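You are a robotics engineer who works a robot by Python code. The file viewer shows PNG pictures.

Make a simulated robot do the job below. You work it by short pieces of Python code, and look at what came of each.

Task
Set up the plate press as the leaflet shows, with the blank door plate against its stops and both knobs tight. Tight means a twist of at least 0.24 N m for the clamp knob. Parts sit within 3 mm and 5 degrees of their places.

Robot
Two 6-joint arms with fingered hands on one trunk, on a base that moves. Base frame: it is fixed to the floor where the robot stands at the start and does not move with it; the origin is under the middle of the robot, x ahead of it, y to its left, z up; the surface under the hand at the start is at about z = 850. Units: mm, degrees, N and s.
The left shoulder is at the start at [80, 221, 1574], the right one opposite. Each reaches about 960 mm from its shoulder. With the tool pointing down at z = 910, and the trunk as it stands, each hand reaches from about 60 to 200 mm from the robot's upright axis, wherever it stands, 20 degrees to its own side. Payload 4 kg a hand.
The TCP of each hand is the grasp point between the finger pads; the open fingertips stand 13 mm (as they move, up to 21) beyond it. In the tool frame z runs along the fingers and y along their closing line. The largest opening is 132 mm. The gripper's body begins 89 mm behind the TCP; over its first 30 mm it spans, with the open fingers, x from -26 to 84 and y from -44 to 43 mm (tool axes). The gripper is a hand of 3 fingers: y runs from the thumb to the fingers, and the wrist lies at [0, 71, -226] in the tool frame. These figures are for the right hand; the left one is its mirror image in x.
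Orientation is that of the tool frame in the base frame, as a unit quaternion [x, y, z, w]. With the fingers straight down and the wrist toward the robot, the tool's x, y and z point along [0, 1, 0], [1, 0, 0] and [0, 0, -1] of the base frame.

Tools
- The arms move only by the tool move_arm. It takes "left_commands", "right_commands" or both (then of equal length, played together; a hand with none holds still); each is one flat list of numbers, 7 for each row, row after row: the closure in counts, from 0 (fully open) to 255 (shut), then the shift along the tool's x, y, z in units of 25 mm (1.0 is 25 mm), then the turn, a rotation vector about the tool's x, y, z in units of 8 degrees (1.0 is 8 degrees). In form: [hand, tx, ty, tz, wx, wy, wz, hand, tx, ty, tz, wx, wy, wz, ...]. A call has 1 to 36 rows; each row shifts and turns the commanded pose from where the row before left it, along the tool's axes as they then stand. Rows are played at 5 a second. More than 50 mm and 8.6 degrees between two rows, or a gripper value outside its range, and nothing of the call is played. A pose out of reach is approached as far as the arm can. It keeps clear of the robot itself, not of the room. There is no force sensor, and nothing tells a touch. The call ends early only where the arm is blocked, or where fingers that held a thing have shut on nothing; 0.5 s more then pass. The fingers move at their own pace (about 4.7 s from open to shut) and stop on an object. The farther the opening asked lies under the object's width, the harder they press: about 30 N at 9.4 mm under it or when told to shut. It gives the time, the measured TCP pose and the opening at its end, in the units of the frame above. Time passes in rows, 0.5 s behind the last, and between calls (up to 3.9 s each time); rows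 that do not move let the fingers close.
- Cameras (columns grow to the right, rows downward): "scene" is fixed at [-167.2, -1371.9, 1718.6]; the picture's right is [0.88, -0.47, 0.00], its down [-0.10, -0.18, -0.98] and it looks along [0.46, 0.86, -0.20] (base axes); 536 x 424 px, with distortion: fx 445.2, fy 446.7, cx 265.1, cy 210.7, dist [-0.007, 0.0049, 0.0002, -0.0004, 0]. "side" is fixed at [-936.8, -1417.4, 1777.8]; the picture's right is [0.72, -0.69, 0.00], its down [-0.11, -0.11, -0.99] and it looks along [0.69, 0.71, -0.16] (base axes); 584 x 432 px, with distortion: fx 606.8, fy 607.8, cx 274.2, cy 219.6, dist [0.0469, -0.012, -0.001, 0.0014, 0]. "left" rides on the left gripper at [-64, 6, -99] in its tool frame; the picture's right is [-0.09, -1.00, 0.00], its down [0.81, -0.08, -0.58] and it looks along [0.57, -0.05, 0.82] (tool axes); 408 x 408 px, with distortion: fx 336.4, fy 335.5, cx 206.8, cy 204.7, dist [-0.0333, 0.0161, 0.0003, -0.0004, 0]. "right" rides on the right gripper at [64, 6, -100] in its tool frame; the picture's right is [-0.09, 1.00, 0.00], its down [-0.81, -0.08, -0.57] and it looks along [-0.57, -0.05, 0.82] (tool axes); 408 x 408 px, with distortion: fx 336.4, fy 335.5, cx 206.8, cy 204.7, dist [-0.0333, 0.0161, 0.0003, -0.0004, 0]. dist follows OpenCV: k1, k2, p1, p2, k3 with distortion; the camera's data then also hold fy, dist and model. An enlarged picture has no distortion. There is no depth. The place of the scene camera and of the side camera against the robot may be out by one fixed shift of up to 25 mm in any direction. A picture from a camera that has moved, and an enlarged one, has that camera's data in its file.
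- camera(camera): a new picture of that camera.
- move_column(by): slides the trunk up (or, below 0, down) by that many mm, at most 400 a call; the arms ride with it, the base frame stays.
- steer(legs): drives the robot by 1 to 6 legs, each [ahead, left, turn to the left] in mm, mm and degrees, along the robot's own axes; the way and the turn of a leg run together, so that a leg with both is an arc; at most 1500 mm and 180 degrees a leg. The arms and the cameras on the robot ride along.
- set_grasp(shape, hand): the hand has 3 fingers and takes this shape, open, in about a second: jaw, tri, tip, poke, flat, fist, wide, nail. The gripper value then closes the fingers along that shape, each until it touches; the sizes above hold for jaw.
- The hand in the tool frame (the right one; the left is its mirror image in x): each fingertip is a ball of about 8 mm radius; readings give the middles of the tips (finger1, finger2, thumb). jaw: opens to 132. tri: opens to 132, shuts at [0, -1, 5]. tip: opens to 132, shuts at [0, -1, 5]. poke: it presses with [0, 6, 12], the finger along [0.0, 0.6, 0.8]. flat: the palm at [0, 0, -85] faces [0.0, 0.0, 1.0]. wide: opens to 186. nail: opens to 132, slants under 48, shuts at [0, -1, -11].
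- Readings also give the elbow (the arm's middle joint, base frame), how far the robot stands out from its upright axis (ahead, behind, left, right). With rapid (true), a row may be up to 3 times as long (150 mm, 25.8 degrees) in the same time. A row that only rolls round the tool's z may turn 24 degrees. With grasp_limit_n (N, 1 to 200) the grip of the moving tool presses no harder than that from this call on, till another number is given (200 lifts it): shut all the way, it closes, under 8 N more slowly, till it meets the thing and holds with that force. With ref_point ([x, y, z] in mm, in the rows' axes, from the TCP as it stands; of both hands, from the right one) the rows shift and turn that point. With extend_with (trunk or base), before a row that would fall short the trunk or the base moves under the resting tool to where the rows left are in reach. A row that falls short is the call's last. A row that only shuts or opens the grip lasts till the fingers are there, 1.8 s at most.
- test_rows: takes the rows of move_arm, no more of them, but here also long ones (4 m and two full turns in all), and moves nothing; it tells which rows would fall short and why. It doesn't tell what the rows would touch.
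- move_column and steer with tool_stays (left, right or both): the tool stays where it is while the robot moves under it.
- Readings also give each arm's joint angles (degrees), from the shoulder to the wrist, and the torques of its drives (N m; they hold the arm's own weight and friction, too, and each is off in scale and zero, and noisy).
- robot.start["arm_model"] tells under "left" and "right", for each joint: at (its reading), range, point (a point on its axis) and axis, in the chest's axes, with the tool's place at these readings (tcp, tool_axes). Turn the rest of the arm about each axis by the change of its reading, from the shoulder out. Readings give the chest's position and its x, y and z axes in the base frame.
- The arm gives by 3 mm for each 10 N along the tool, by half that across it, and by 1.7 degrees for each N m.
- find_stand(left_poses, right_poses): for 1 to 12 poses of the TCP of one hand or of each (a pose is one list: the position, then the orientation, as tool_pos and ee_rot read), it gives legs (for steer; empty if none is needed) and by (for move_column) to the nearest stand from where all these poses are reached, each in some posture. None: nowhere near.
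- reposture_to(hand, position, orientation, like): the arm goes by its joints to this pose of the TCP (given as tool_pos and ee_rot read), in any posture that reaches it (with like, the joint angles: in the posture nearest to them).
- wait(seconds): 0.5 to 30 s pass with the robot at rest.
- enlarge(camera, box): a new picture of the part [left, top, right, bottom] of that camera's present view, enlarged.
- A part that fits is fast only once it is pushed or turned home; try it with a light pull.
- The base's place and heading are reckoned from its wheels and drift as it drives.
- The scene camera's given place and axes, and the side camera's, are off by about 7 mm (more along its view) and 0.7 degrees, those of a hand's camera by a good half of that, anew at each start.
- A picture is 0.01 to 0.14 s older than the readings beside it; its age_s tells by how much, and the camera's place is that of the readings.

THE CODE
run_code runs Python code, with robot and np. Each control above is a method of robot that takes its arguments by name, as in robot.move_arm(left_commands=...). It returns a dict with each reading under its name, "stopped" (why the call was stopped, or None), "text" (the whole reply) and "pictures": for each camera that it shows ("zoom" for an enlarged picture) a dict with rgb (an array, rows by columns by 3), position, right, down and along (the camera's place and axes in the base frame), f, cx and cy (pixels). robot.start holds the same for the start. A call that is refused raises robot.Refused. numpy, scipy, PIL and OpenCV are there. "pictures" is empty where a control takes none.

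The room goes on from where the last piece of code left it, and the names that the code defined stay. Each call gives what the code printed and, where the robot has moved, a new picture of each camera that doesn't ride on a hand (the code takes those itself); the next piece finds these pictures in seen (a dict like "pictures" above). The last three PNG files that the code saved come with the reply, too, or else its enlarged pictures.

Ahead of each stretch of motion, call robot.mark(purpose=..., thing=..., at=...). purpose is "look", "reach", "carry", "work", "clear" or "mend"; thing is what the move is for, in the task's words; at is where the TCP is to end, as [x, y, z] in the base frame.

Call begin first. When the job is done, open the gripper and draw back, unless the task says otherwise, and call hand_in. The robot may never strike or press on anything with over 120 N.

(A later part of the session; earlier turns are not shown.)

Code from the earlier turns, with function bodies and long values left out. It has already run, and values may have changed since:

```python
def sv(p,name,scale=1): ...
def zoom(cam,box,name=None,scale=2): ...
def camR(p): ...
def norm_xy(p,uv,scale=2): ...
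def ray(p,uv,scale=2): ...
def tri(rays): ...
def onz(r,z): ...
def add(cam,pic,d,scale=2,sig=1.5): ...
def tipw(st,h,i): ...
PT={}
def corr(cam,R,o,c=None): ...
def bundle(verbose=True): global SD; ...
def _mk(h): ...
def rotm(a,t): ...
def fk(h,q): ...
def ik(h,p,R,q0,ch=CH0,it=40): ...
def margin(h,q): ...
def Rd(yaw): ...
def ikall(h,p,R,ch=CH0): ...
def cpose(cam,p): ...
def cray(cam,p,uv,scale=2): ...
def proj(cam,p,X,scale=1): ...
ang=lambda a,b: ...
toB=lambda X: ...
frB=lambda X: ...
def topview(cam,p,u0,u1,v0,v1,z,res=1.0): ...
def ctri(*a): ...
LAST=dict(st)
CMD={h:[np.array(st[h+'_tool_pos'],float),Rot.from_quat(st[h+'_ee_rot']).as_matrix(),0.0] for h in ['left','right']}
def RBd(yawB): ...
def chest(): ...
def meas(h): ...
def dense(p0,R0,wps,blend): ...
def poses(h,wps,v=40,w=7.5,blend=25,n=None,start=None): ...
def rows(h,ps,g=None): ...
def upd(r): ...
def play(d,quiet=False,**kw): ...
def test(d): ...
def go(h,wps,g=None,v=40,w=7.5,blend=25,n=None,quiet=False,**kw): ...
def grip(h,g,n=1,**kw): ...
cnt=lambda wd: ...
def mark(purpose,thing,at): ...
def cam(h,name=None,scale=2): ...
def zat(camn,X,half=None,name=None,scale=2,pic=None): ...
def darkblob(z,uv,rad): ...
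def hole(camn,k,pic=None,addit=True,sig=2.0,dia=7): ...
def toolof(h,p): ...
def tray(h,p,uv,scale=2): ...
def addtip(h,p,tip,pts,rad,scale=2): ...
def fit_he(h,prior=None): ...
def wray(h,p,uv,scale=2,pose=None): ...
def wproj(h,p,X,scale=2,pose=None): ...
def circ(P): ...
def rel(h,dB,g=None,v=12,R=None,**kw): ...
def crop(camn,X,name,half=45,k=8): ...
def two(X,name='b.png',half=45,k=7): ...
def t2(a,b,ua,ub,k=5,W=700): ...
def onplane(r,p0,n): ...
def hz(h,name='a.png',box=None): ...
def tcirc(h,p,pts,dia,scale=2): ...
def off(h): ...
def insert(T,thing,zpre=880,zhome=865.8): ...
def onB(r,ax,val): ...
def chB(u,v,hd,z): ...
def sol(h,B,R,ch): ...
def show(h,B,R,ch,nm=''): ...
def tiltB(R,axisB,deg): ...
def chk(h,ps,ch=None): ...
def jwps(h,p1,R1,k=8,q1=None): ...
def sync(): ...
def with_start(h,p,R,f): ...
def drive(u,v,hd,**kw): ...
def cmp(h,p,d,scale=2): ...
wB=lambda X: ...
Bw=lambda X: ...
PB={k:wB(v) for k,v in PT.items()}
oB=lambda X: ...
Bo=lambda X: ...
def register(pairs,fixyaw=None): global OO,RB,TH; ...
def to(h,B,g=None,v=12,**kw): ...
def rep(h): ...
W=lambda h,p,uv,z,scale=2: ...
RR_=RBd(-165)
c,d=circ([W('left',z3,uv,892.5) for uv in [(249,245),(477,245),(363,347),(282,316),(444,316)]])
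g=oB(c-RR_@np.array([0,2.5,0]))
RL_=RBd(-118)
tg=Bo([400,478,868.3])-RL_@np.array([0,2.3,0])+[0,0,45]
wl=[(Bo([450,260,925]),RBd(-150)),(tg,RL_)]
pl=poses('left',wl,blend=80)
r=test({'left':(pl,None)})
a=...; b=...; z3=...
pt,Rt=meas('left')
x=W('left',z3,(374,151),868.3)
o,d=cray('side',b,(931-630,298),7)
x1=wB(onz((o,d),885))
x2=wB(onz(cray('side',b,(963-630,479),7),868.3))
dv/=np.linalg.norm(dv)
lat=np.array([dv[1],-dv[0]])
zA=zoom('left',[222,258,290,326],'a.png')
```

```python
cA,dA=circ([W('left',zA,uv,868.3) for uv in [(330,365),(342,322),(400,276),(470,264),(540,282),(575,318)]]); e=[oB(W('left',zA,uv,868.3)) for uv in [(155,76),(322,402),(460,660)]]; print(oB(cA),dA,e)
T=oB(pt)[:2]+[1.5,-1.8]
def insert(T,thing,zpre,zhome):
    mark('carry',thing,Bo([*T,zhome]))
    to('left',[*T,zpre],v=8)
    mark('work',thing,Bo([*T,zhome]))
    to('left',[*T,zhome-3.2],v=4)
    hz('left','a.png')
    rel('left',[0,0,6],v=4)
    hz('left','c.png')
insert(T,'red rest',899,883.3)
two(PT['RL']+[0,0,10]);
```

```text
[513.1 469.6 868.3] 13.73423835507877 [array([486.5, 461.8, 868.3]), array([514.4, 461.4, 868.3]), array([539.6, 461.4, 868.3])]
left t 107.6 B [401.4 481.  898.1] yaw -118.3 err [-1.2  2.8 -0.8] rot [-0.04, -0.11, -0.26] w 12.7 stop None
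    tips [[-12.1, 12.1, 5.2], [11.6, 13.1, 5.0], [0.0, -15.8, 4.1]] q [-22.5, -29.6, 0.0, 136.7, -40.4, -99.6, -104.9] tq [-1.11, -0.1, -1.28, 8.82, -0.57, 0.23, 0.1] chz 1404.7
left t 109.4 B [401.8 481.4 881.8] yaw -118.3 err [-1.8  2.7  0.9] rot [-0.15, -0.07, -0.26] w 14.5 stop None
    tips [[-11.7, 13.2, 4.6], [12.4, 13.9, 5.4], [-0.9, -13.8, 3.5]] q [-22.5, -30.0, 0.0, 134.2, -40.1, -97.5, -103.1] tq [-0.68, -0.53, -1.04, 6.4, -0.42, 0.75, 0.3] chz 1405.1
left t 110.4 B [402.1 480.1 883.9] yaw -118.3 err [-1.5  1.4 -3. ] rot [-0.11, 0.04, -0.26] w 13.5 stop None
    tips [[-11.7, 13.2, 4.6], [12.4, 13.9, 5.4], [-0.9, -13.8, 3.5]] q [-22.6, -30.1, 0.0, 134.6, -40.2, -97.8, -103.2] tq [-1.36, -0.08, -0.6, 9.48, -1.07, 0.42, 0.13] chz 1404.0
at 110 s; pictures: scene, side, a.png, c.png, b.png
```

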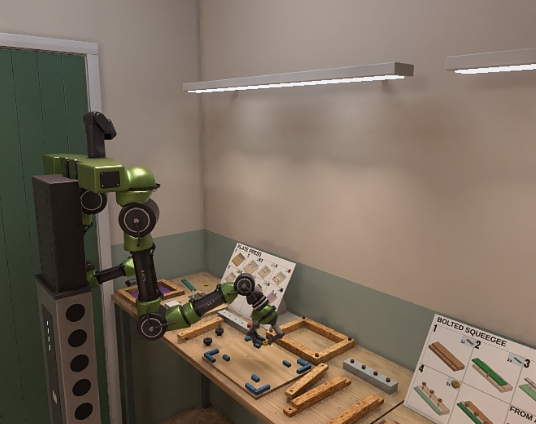

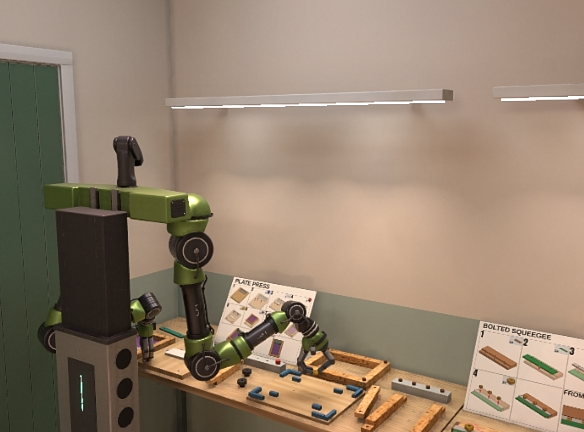

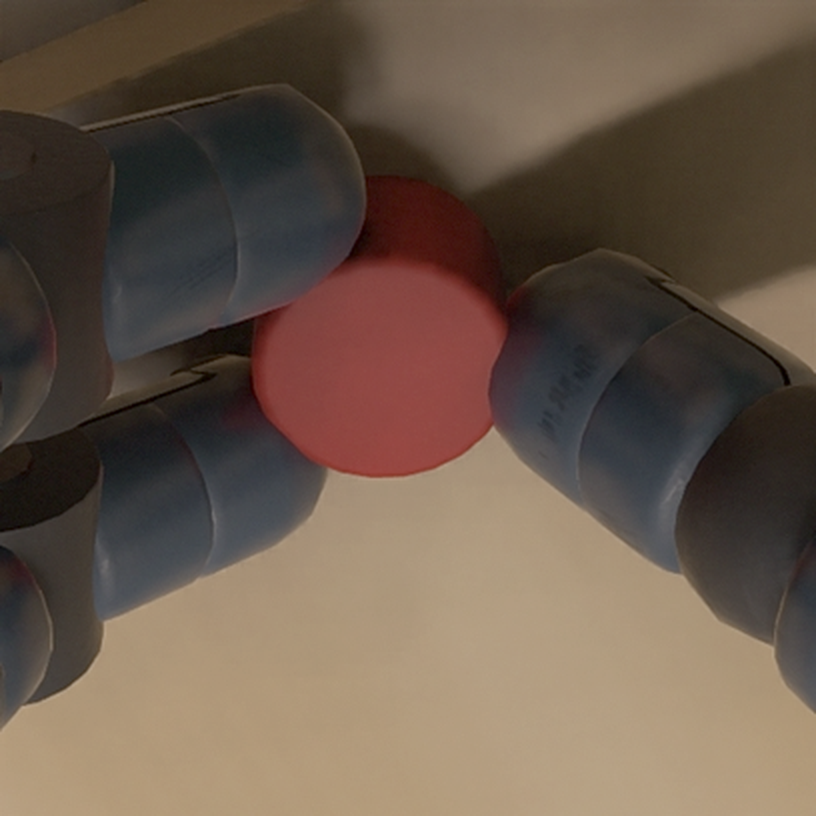

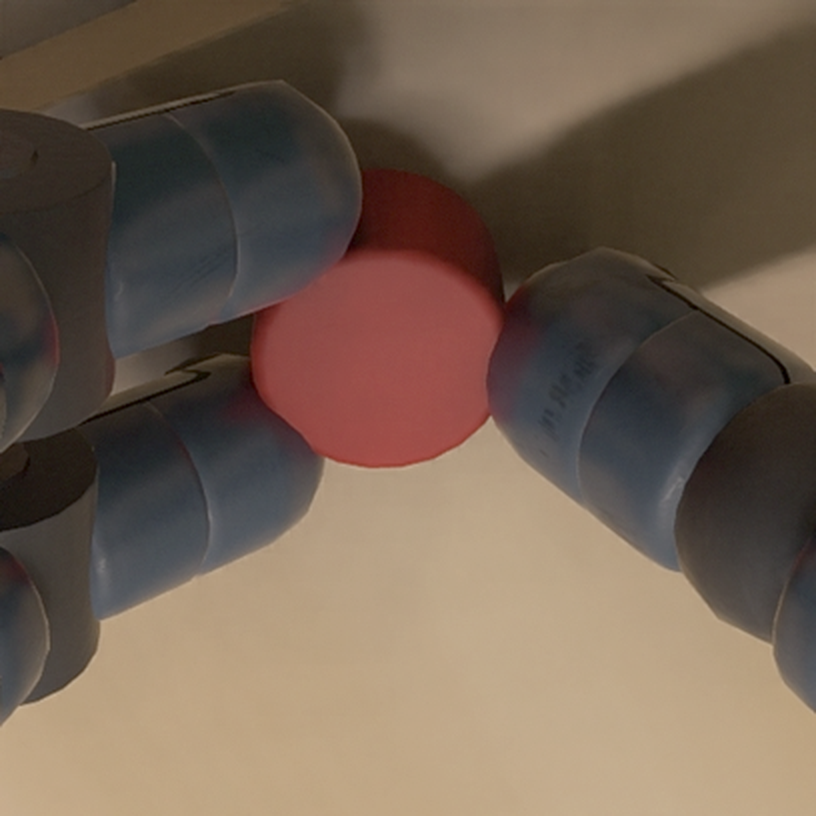

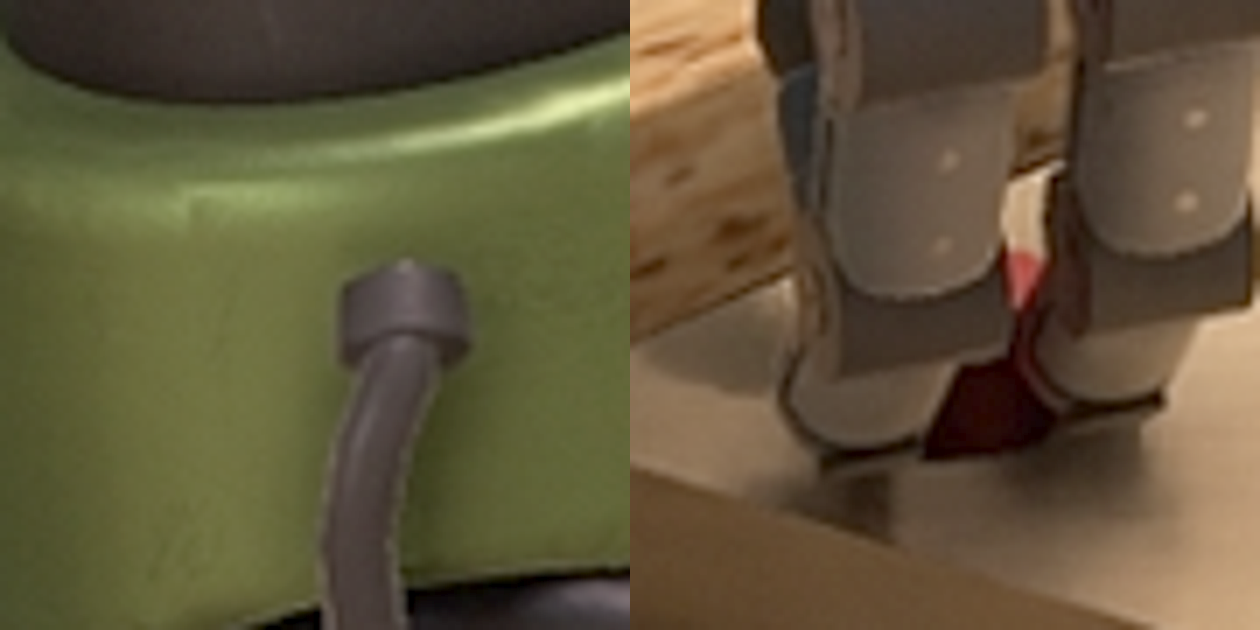

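```python
mark('clear','red rest',Bo([*T,915]))
grip('left',cnt(27),1,quiet=True)
wl=[(CMD['left'][0]+[0,0,25],None),(Bo([540,405,925]),RBd(-172))]
pl=poses('left',wl,blend=20); chk('left',pl); r=test({'left':(pl,None)})
if 'every row' in r['text']:
    mark('reach','blank door plate',Bo([533,298,884]))
    play({'left':(pl,None)})
    Lq=cam('left','a.png'); a,b=two(PT['RL']+[0,0,5],half=30,k=10)
```

```text
left [10, 10, 10, 12, 13, 14, 16, 17, 19, 16] [ -18.  -11.  127.  -17.  -81. -156.]
every row is in reach
left fingertips at the last pose, as now bent (base frame): [[420.0, 513.0, 919.0], [429.0, 491.0, 919.0], [465.0, 517.0, 920.0]]
left t 114.2 B [540.4 406.7 923.7] yaw -172.1 err [ 0.4  1.7 -1.3] rot [0.0, 0.0, -0.07] w 27.0 stop None
    tips [[-11.5, 21.7, 5.3], [11.5, 20.9, 5.0], [-0.1, -21.8, 5.3]] q [-18.7, -11.1, 0.0, 128.0, -17.3, -80.6, -155.6] tq [-0.99, 5.9, -0.58, 7.86, -0.13, 0.32, 0.08] chz 1404.3
at 114 s; pictures: scene, side, a.png, b.png
```

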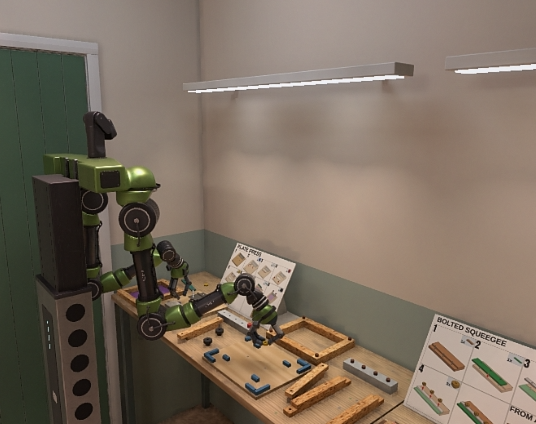

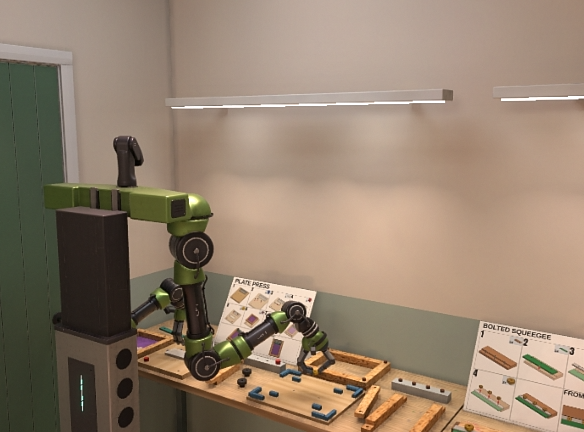

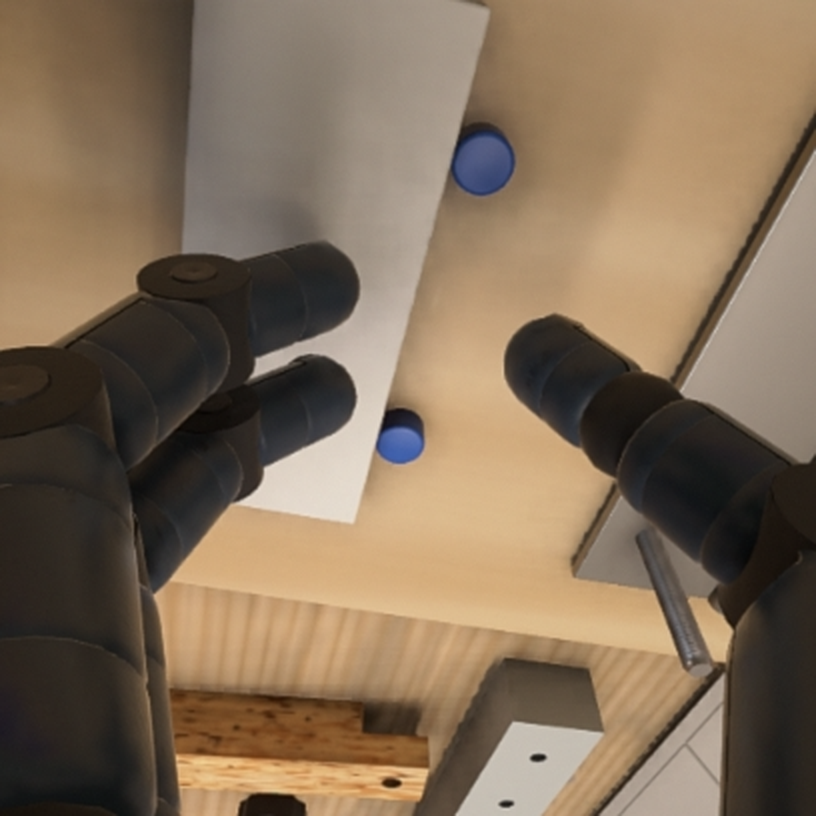

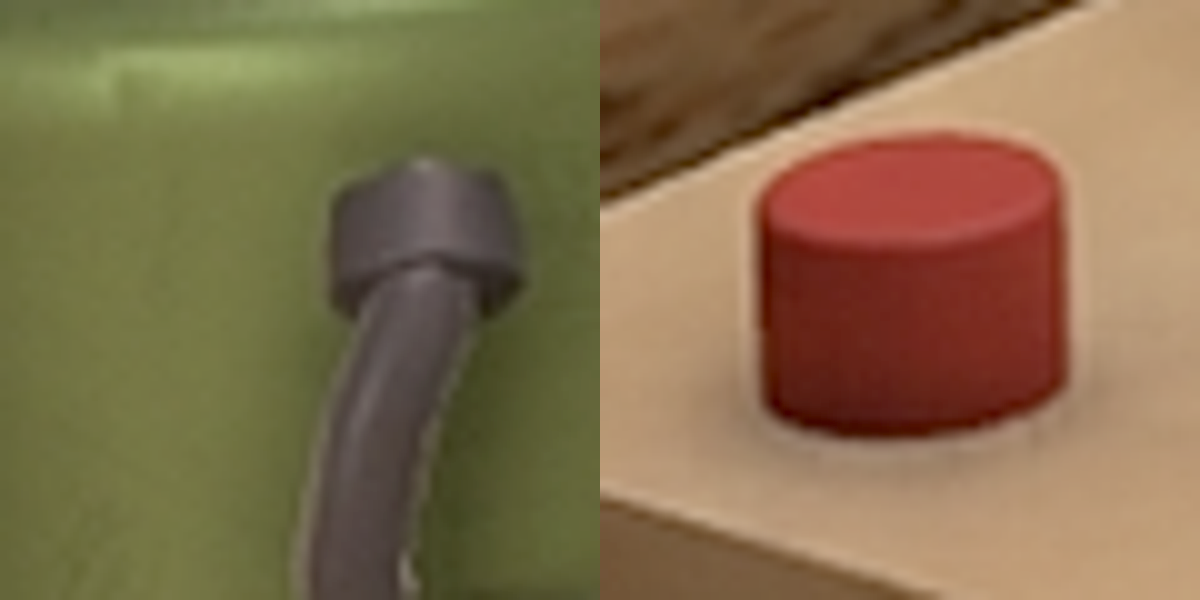

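```python
zB=zoom('left',[205,45,273,113],'a.png'); zC=zoom('left',[165,185,233,253],'b.png')
print([oB(W('left',Lq,uv,879.5)) for uv in [(489,12),(353,522),(243,507),(195,2)]])
print(oB(W('left',Lq,(483,163),877.3)),oB(W('left',Lq,(399,443),877.3)),'stud',oB(W('left',Lq,(648,538),873.8)),oB(W('left',Lq,(699,670),922.4)),PB['SRb'],PB['SRt'])
hz('right','c.png');
```

```text
[array([539. , 459.8, 879.5]), array([537.7, 321.1, 879.5]), array([504.6, 319.9, 879.5]), array([484.7, 448.9, 879.5])]
[546.2 431.9 877.3] [545.1 352.4 877.3] stud [632.9 329.2 873.8] [632.4 329.8 922.4] [632.3 333.  873.6] [631.6 333.2 922.7]
at 114 s; pictures: a.png, b.png, c.png
```

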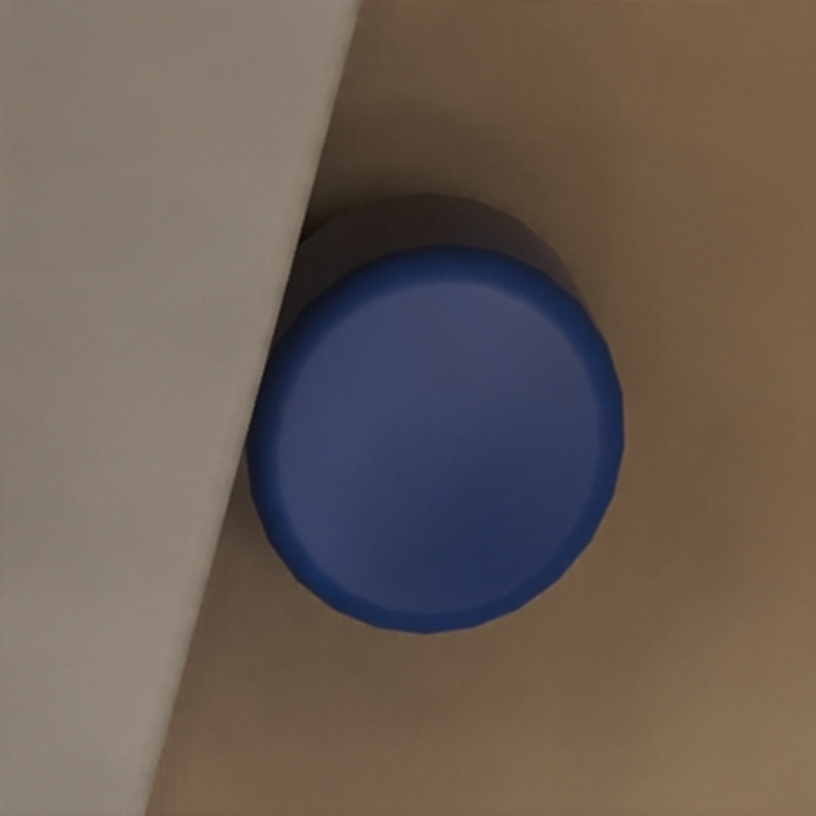

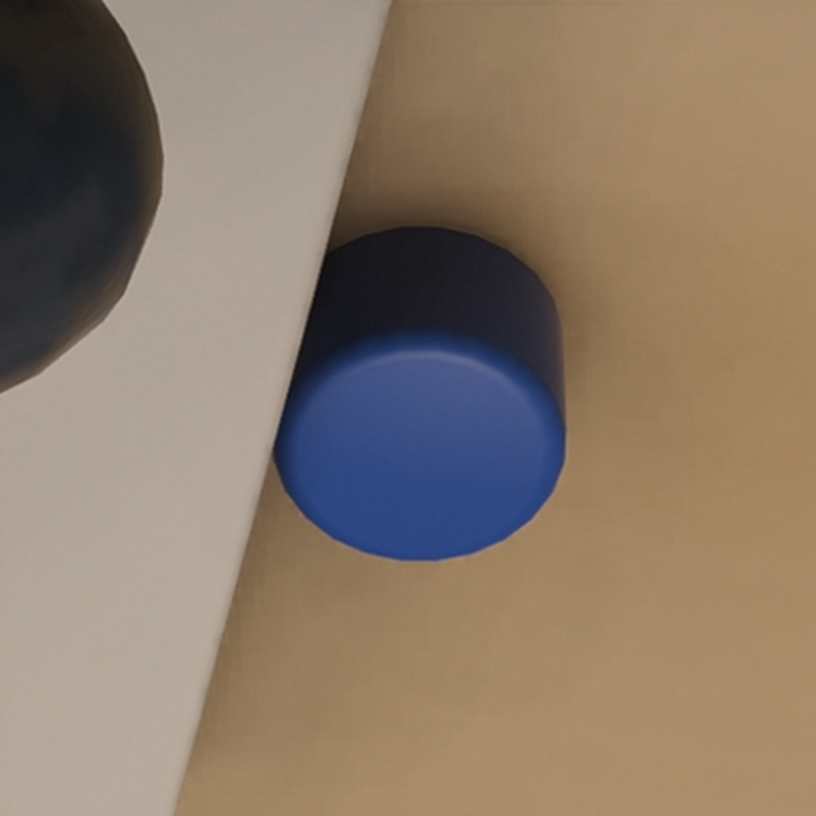

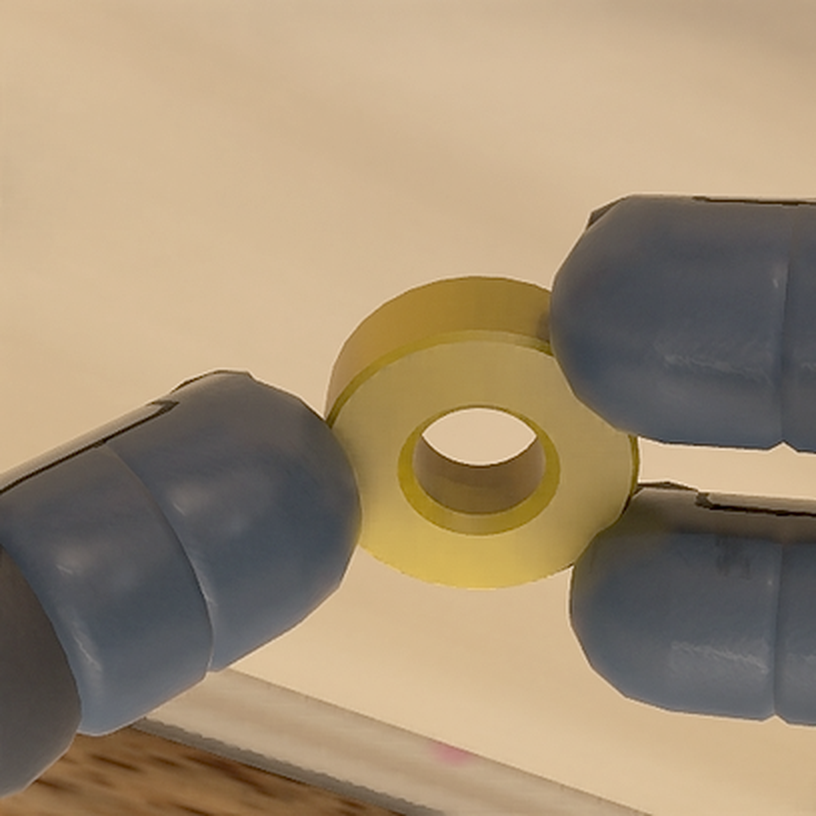

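```python
go('left',[(Bo([534,293,915]),None),(Bo([534,295,884]),None)],v=25,blend=15)
mark('work','blank door plate',Bo([535,306,883]))
to('left',[535.3,306,883],v=3)
Ln=cam('left','c.png')
print('edge',oB(W('left',Ln,(408,408),868.3)))
a,b=two(Bw([510,465,880]),half=60,k=5)
```

```text
left t 116.2 B [531.3 296.7 882.8] yaw -172.0 err [-2.7  1.7 -1.2] rot [0.16, -0.01, 0.03] w 27.0 stop None
    tips [[-11.5, 21.7, 5.3], [11.5, 20.9, 5.0], [-0.1, -21.8, 5.3]] q [-37.3, -5.6, 0.0, 115.7, -27.9, -81.0, -136.9] tq [-1.52, 7.67, -0.99, 8.58, -0.29, 0.52, 0.12] chz 1404.3
left t 117.5 B [537.2 305.6 884.3] yaw -172.0 err [-0.8  1.4  0.1] rot [0.08, 0.08, 0.03] w 27.0 stop None
    tips [[-11.5, 21.7, 5.3], [11.5, 20.9, 5.0], [-0.1, -21.8, 5.3]] q [-35.6, -6.0, 0.0, 116.2, -27.0, -80.3, -138.5] tq [-1.21, 6.69, -0.92, 7.97, -0.21, 0.45, 0.0] chz 1404.3
edge [537.  284.8 868.3]
at 117 s; pictures: scene, side, c.png, b.png
```

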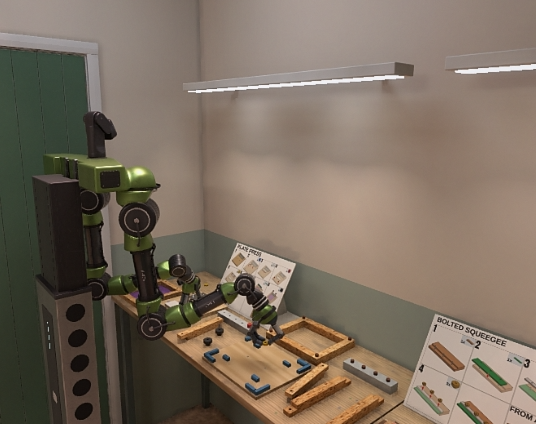

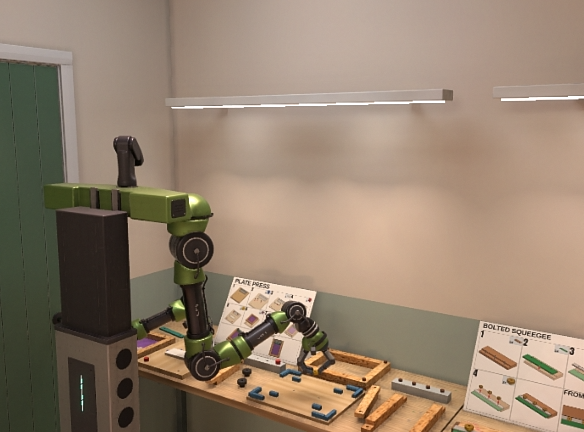

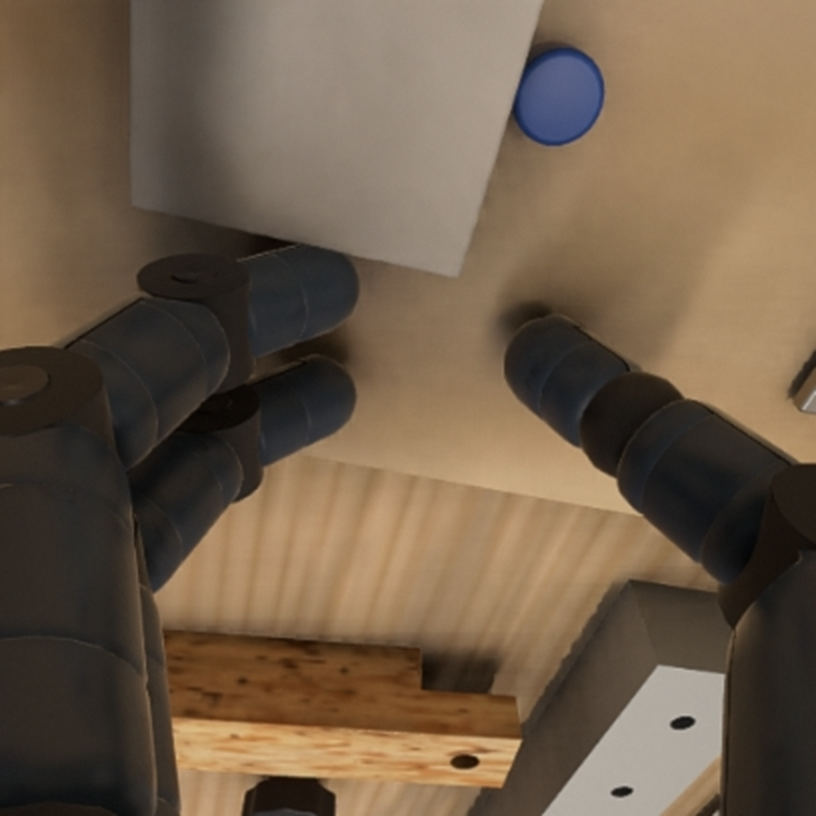

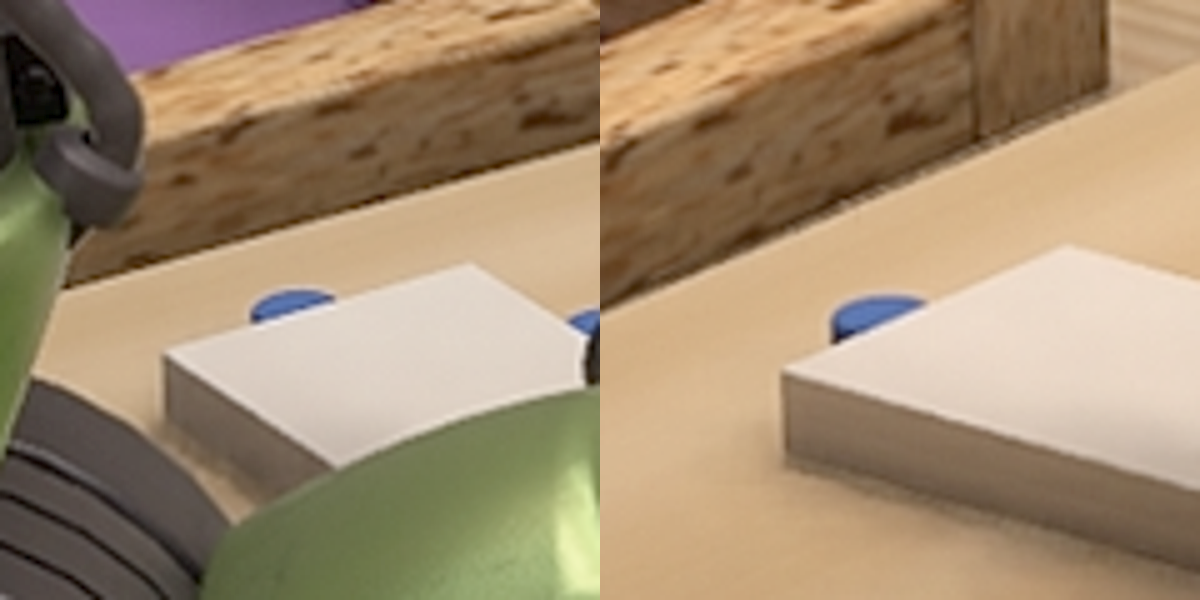

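```python
def plate_rel(p,corner,corner2,pin,zt=880.0):
    c=oB(W('left',p,pin,877.0)); print(c,oB(W('left',p,corner,zt))-c,oB(W('left',p,corner2,zt))-c)
plate_rel(Ln,(459,277),(132,205),(559,96)); plate_rel(Lq,(353,522),(489,12),(399,443)); 
print('finger',oB(tipw(LAST,'left',0)))
print(wB(onz(cray('side',b,(783-600,373),5),880.3)),wB(onz(cray('side',b,(786-600,457),5),868.3)),wB(t2(a,b,(471,264),(1069,245),5,600)),wB(t2(a,b,(163,354),(783,373),5,600)))
```

```text
[544.9 352.5 877. ] [ -7.4 -30.8   3. ] [-62.  -30.6   3. ]
[535.8 281.7 877. ] [ -5.6 -21.7   3. ] [-4.7 79.2  3. ]
finger [514.1 314.  879. ]
[482.2 460.1 880.3] [482.8 460.6 868.3] [537.5 461.1 880.4] [483.5 461.5 879.7]
at 117 s; pictures: none, as the robot has not moved
```

```python
rel('left',[0.5,2.2,0],v=2)
Ln=cam('left','c.png'); poseLn=meas('left')
tg=Bo([637.5,19.5,916.5])-RR_@np.array([0,2.5,0])+frB([1.8,0,1])
wl=[(CMD['left'][0]+frB([0,-14,6]),None),(Bo([560,230,928]),None),(Bo([630,70,928]),RR_),(tg,RR_)]
pl=poses('left',wl,blend=30); chk('left',pl); r=test({'left':(pl,None)})
if 'every row' in r['text']:
    mark('reach','red rest',tg-[0,0,22])
    play({'left':(pl,None)})
    z3=hz('left')
```

```text
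left t 118.6 B [538.4 306.3 884. ] yaw -172.0 err [-0.1 -0.2 -0.2] rot [0.08, 0.08, 0.03] w 25.7 stop None
    tips [[-11.5, 21.9, 5.7], [11.5, 20.9, 5.0], [-0.1, -21.8, 5.3]] q [-35.2, -6.1, 0.0, 116.3, -26.8, -80.1, -138.7] tq [-0.44, 7.58, -1.23, 7.85, -0.56, 0.28, -0.13] chz 1404.3
left [32, 30, 27, 26, 26, 27, 28, 30, 33, 35] [ -52.   41.   55.  -37.  -80. -112.]
every row is in reach
left fingertips at the last pose, as now bent (base frame): [[603.0, 157.0, 912.0], [615.0, 136.0, 913.0], [648.0, 167.0, 914.0]]
left t 121.4 B [640.8  20.3 917.8] yaw -165.2 err [-0.9  0.2  0.3] rot [0.0, -0.16, -0.17] w 26.6 stop None
    tips [[-12.1, 21.8, 4.8], [11.5, 20.9, 5.0], [-0.1, -21.8, 5.3]] q [-52.1, 39.7, 0.0, 57.3, -37.0, -81.1, -111.8] tq [-1.49, 21.48, -0.76, 7.99, -0.48, 0.18, 0.11] chz 1405.1
at 121 s; pictures: scene, side, c.png, a.png
```

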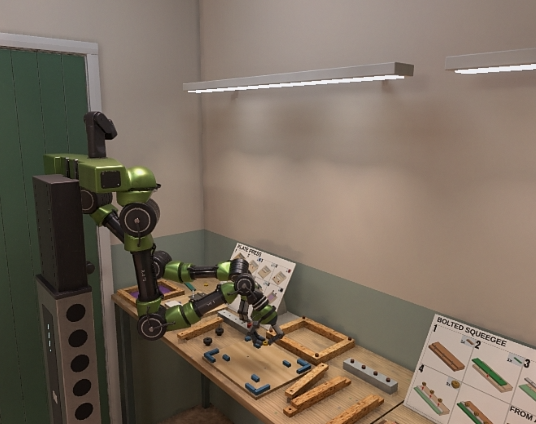

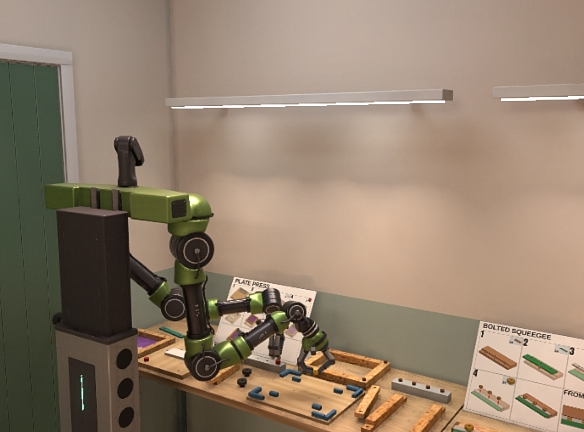

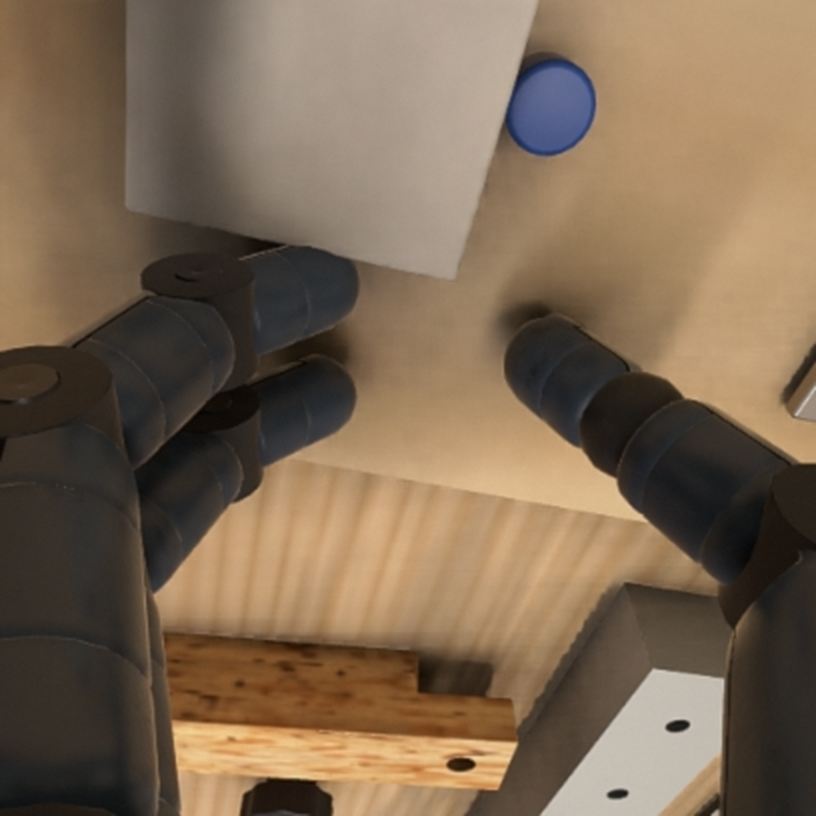

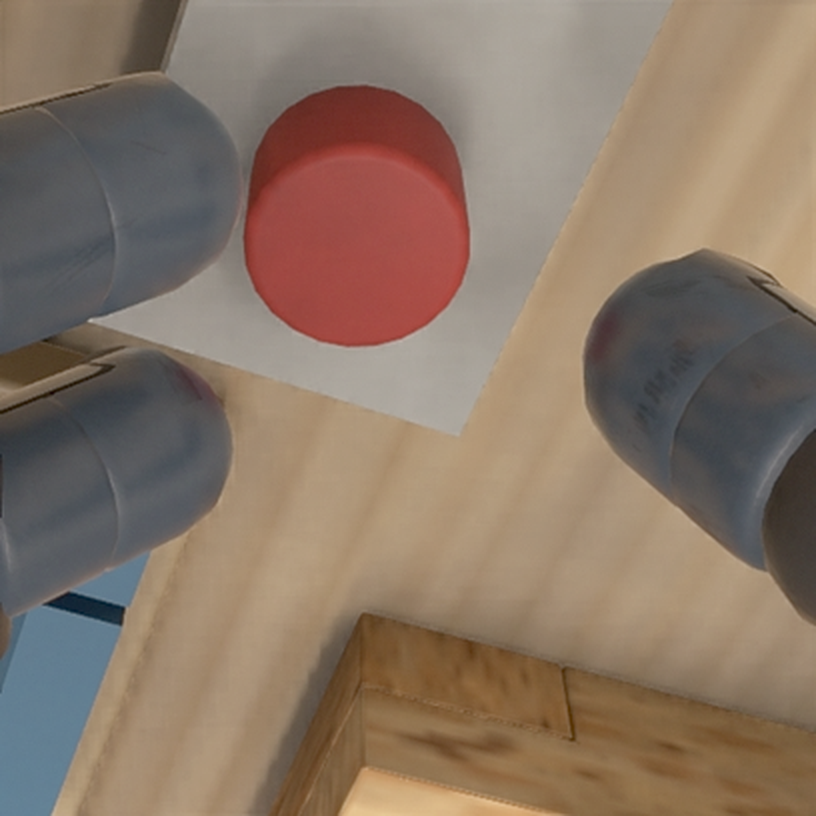

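```python
pt,Rt=meas('left')
ct=tcirc('left',z3,[(244,245),(470,245),(357,347),(277,316),(437,316)],19.95); print(ct)
g=oB(pt+Rt@ct-RR_@np.array([0,2.3,3.0])); print(g)
to('left',g,cnt(25),v=12)
grip('left',255,1,grasp_limit_n=7)
hz('left','c.png')
mark('carry','red rest',Bo(PB['RR']+[0,0,15]))
rel('left',[0,0,26],v=8)
assert LAST['left_gripper_width']>10
RL_=RBd(-165)
tg=Bo([400.3,308,868.3])-RL_@np.array([0,2.3,0])+[0,0,45]+frB([1,-2,0])
wl=[(Bo([440,250,925]),None),(tg,RL_)]
pl=poses('left',wl,blend=80); chk('left',pl); r=test({'left':(pl,None)})
if 'every row' in r['text']:
    play({'left':(pl,None)})
    z3=hz('left'); a,b=two(PT['RR']+[0,0,15])
```

```text
[ 2.5  4.4 24.8]
[639.4  17.4 895.9]
left t 122.5 B [637.6  19.1 895. ] yaw -165.2 err [-2.7  2.  -0.6] rot [0.08, 0.08, -0.17] w 25.3 stop None
    tips [[-11.8, 21.2, 5.4], [11.5, 20.9, 5.0], [-0.1, -21.9, 4.1]] q [-52.4, 40.3, 0.0, 52.5, -37.5, -78.1, -109.1] tq [-2.78, 22.62, -0.71, 8.08, -0.54, 0.33, 0.08] chz 1405.1
left t 124.2 B [637.7  18.9 895.1] yaw -165.2 err [-2.7  1.7 -0.5] rot [0.0, 0.0, -0.17] w 11.9 stop None
    tips [[-11.9, 15.6, 5.1], [12.0, 12.7, 5.3], [0.2, -14.2, 3.9]] q [-52.4, 40.3, 0.0, 52.5, -37.5, -78.1, -109.1] tq [-1.71, 21.2, -1.05, 8.06, -0.53, 0.25, -0.02] chz 1405.1
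left t 125.7 B [639.9  19.1 920.1] yaw -165.2 err [-0.4  2.  -1.5] rot [0.0, 0.0, -0.17] w 11.0 stop None
    tips [[-11.9, 15.6, 5.1], [12.0, 12.7, 5.3], [0.2, -14.2, 3.9]] q [-52.3, 40.1, 0.0, 57.2, -37.0, -81.5, -111.8] tq [-0.95, 21.5, -0.67, 8.41, -0.43, 0.01, 0.0] chz 1405.1
left [32, 27, 24, 22, 20, 18, 17, 16, 17, 17, 15] [ -55.  -19.  132.  -37.  -96. -120.]
every row is in reach
left fingertips at the last pose, as now bent (base frame): [[314.0, 387.0, 908.0], [327.0, 367.0, 908.0], [345.0, 390.0, 909.0]]
left t 128.3 B [402.2 308.6 911.9] yaw -165.1 err [-1.3  2.  -1.4] rot [-0.08, -0.08, -0.11] w 11.0 stop None
    tips [[-11.9, 15.6, 5.1], [12.0, 12.7, 5.3], [0.2, -14.2, 3.9]] q [-55.7, -19.1, 0.0, 132.3, -37.8, -96.2, -118.9] tq [-0.89, 2.46, -1.41, 8.44, -0.28, 0.31, 0.07] chz 1404.0
at 128 s; pictures: scene, side, c.png, a.png, b.png
```

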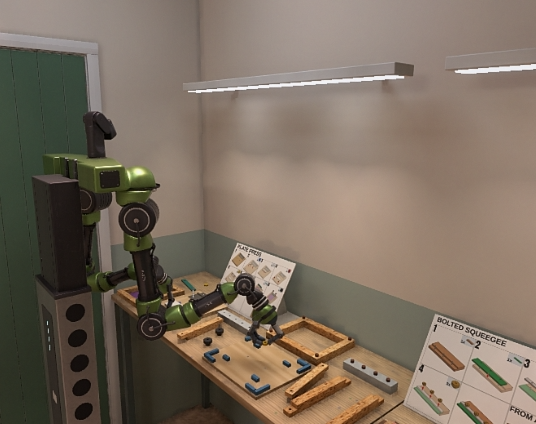

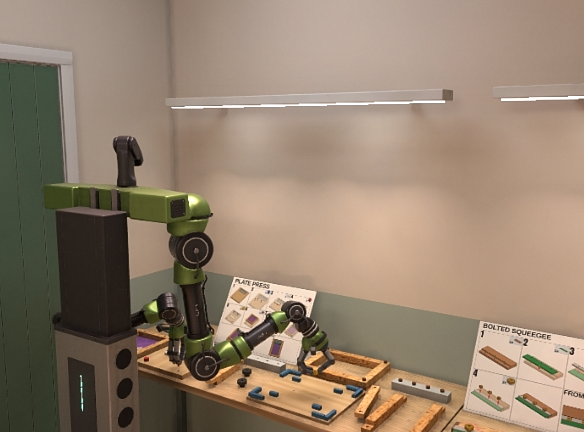

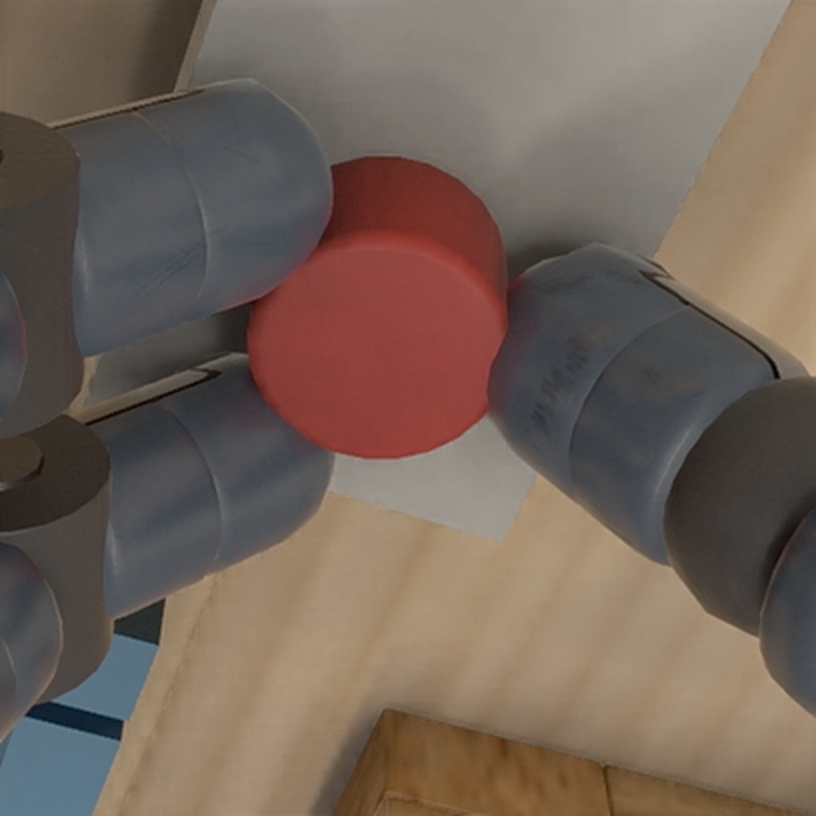

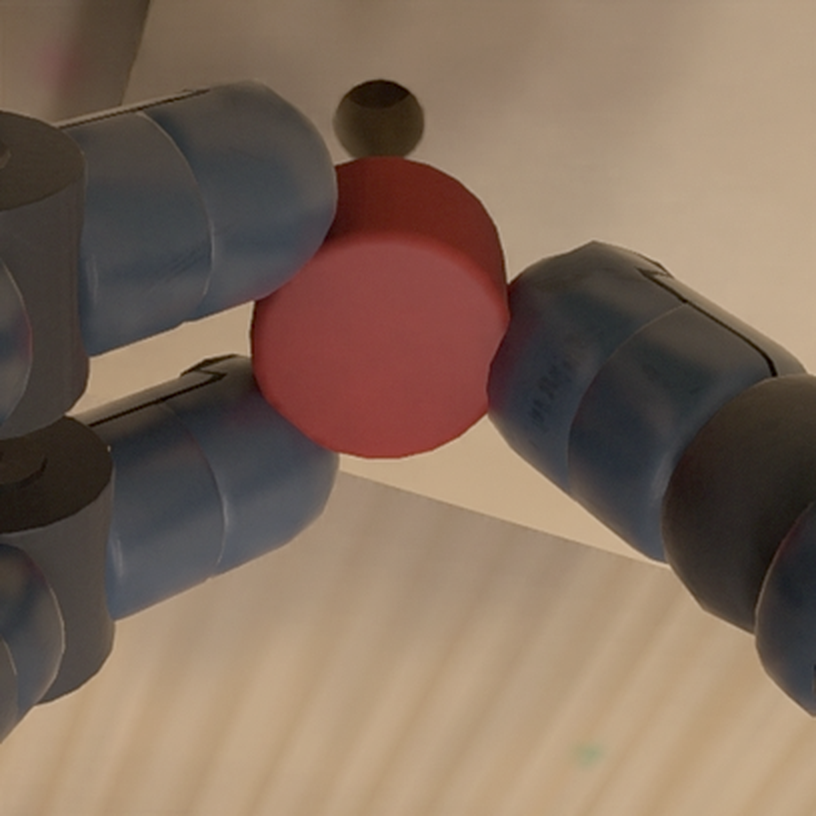

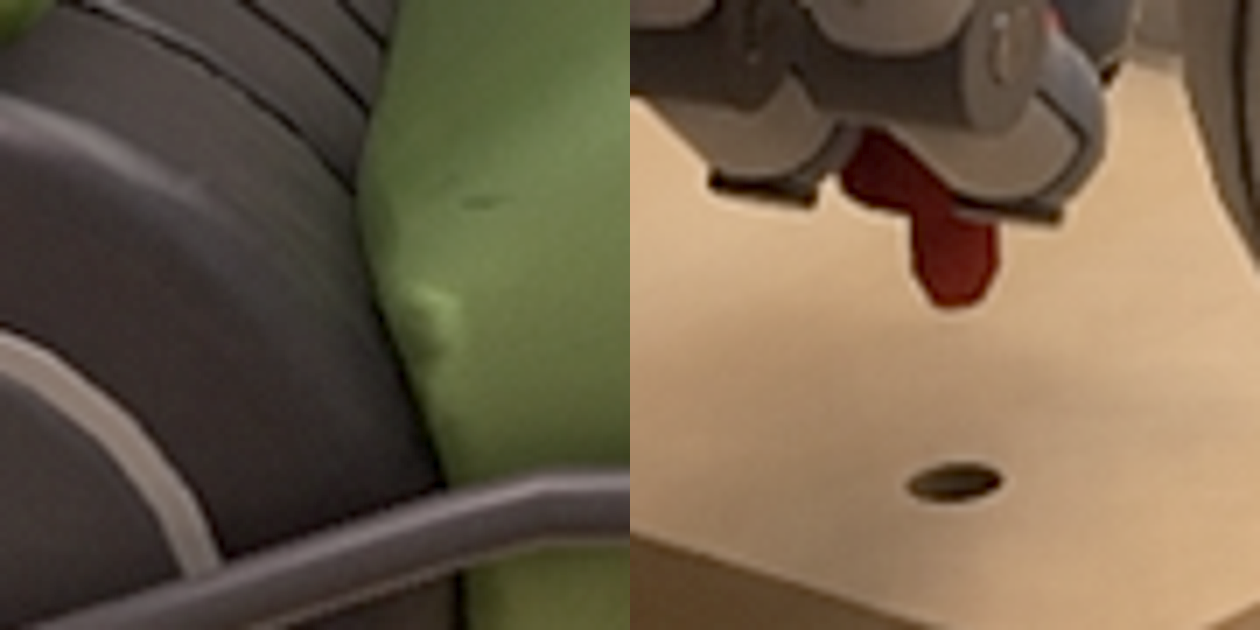

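```python
pt,Rt=meas('left')
x=W('left',z3,(379,120),868.3); print('hole',oB(x),Rt.T@(x-pt))
print('top',circ([onz(tray('left',z3,uv),3.5) for uv in [(251,345),(381,459),(289,425),(473,426)]]))
print('base',circ([onz(tray('left',z3,uv),15.5) for uv in [(337,164),(383,156),(440,170),(480,201),(502,243)]]))
dl=Rt.T@(x-pt)-[-1.3,2.2,0]; dl[2]=0; print(dl); assert np.abs(dl).max()<2
T=oB(pt+Rt@dl)[:2]
insert(T,'red rest',899,883)
two(PT['RR']+[0,0,10]);
```

```text
hole [399.2 309.6 868.3] [-1.8  2.7 43.6]
top (array([0.1, 2.7, 3.5]), np.float64(20.075594431753338))
base (array([-0.3,  2.8, 15.5]), np.float64(20.577439850157774))
[-0.5  0.5  0. ]
left t 129.2 B [401.4 307.9 900. ] yaw -165.1 err [-1.5  0.9 -0.4] rot [0.0, 0.0, -0.11] w 11.0 stop None
    tips [[-11.9, 15.6, 5.1], [12.0, 12.7, 5.3], [0.2, -14.2, 3.9]] q [-55.6, -19.7, 0.0, 130.8, -37.6, -94.5, -117.7] tq [-1.41, 1.51, -1.08, 8.25, -0.38, 0.39, 0.1] chz 1404.0
left t 130.8 B [401.5 306.9 882.9] yaw -165.1 err [-1.6 -1.2  2.7] rot [-0.08, -0.08, -0.11] w 11.1 stop None
    tips [[-11.9, 14.1, 4.8], [12.0, 12.7, 5.3], [0.2, -14.2, 3.9]] q [-55.5, -20.5, 0.0, 128.2, -37.5, -91.8, -115.7] tq [-1.94, -0.83, -0.67, 4.84, -0.35, -0.46, -0.08] chz 1404.2
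left t 131.6 B [402.8 308.6 883.9] yaw -165.1 err [-0.3  0.5 -2.3] rot [0.0, 0.0, -0.11] w 10.5 stop None
    tips [[-11.9, 14.1, 4.8], [12.0, 12.7, 5.3], [0.2, -14.2, 3.9]] q [-55.5, -20.4, 0.0, 128.5, -37.4, -92.1, -116.0] tq [-1.08, 1.62, -0.97, 9.12, -1.09, -0.53, -0.43] chz 1403.9
at 132 s; pictures: scene, side, a.png, c.png, b.png
```

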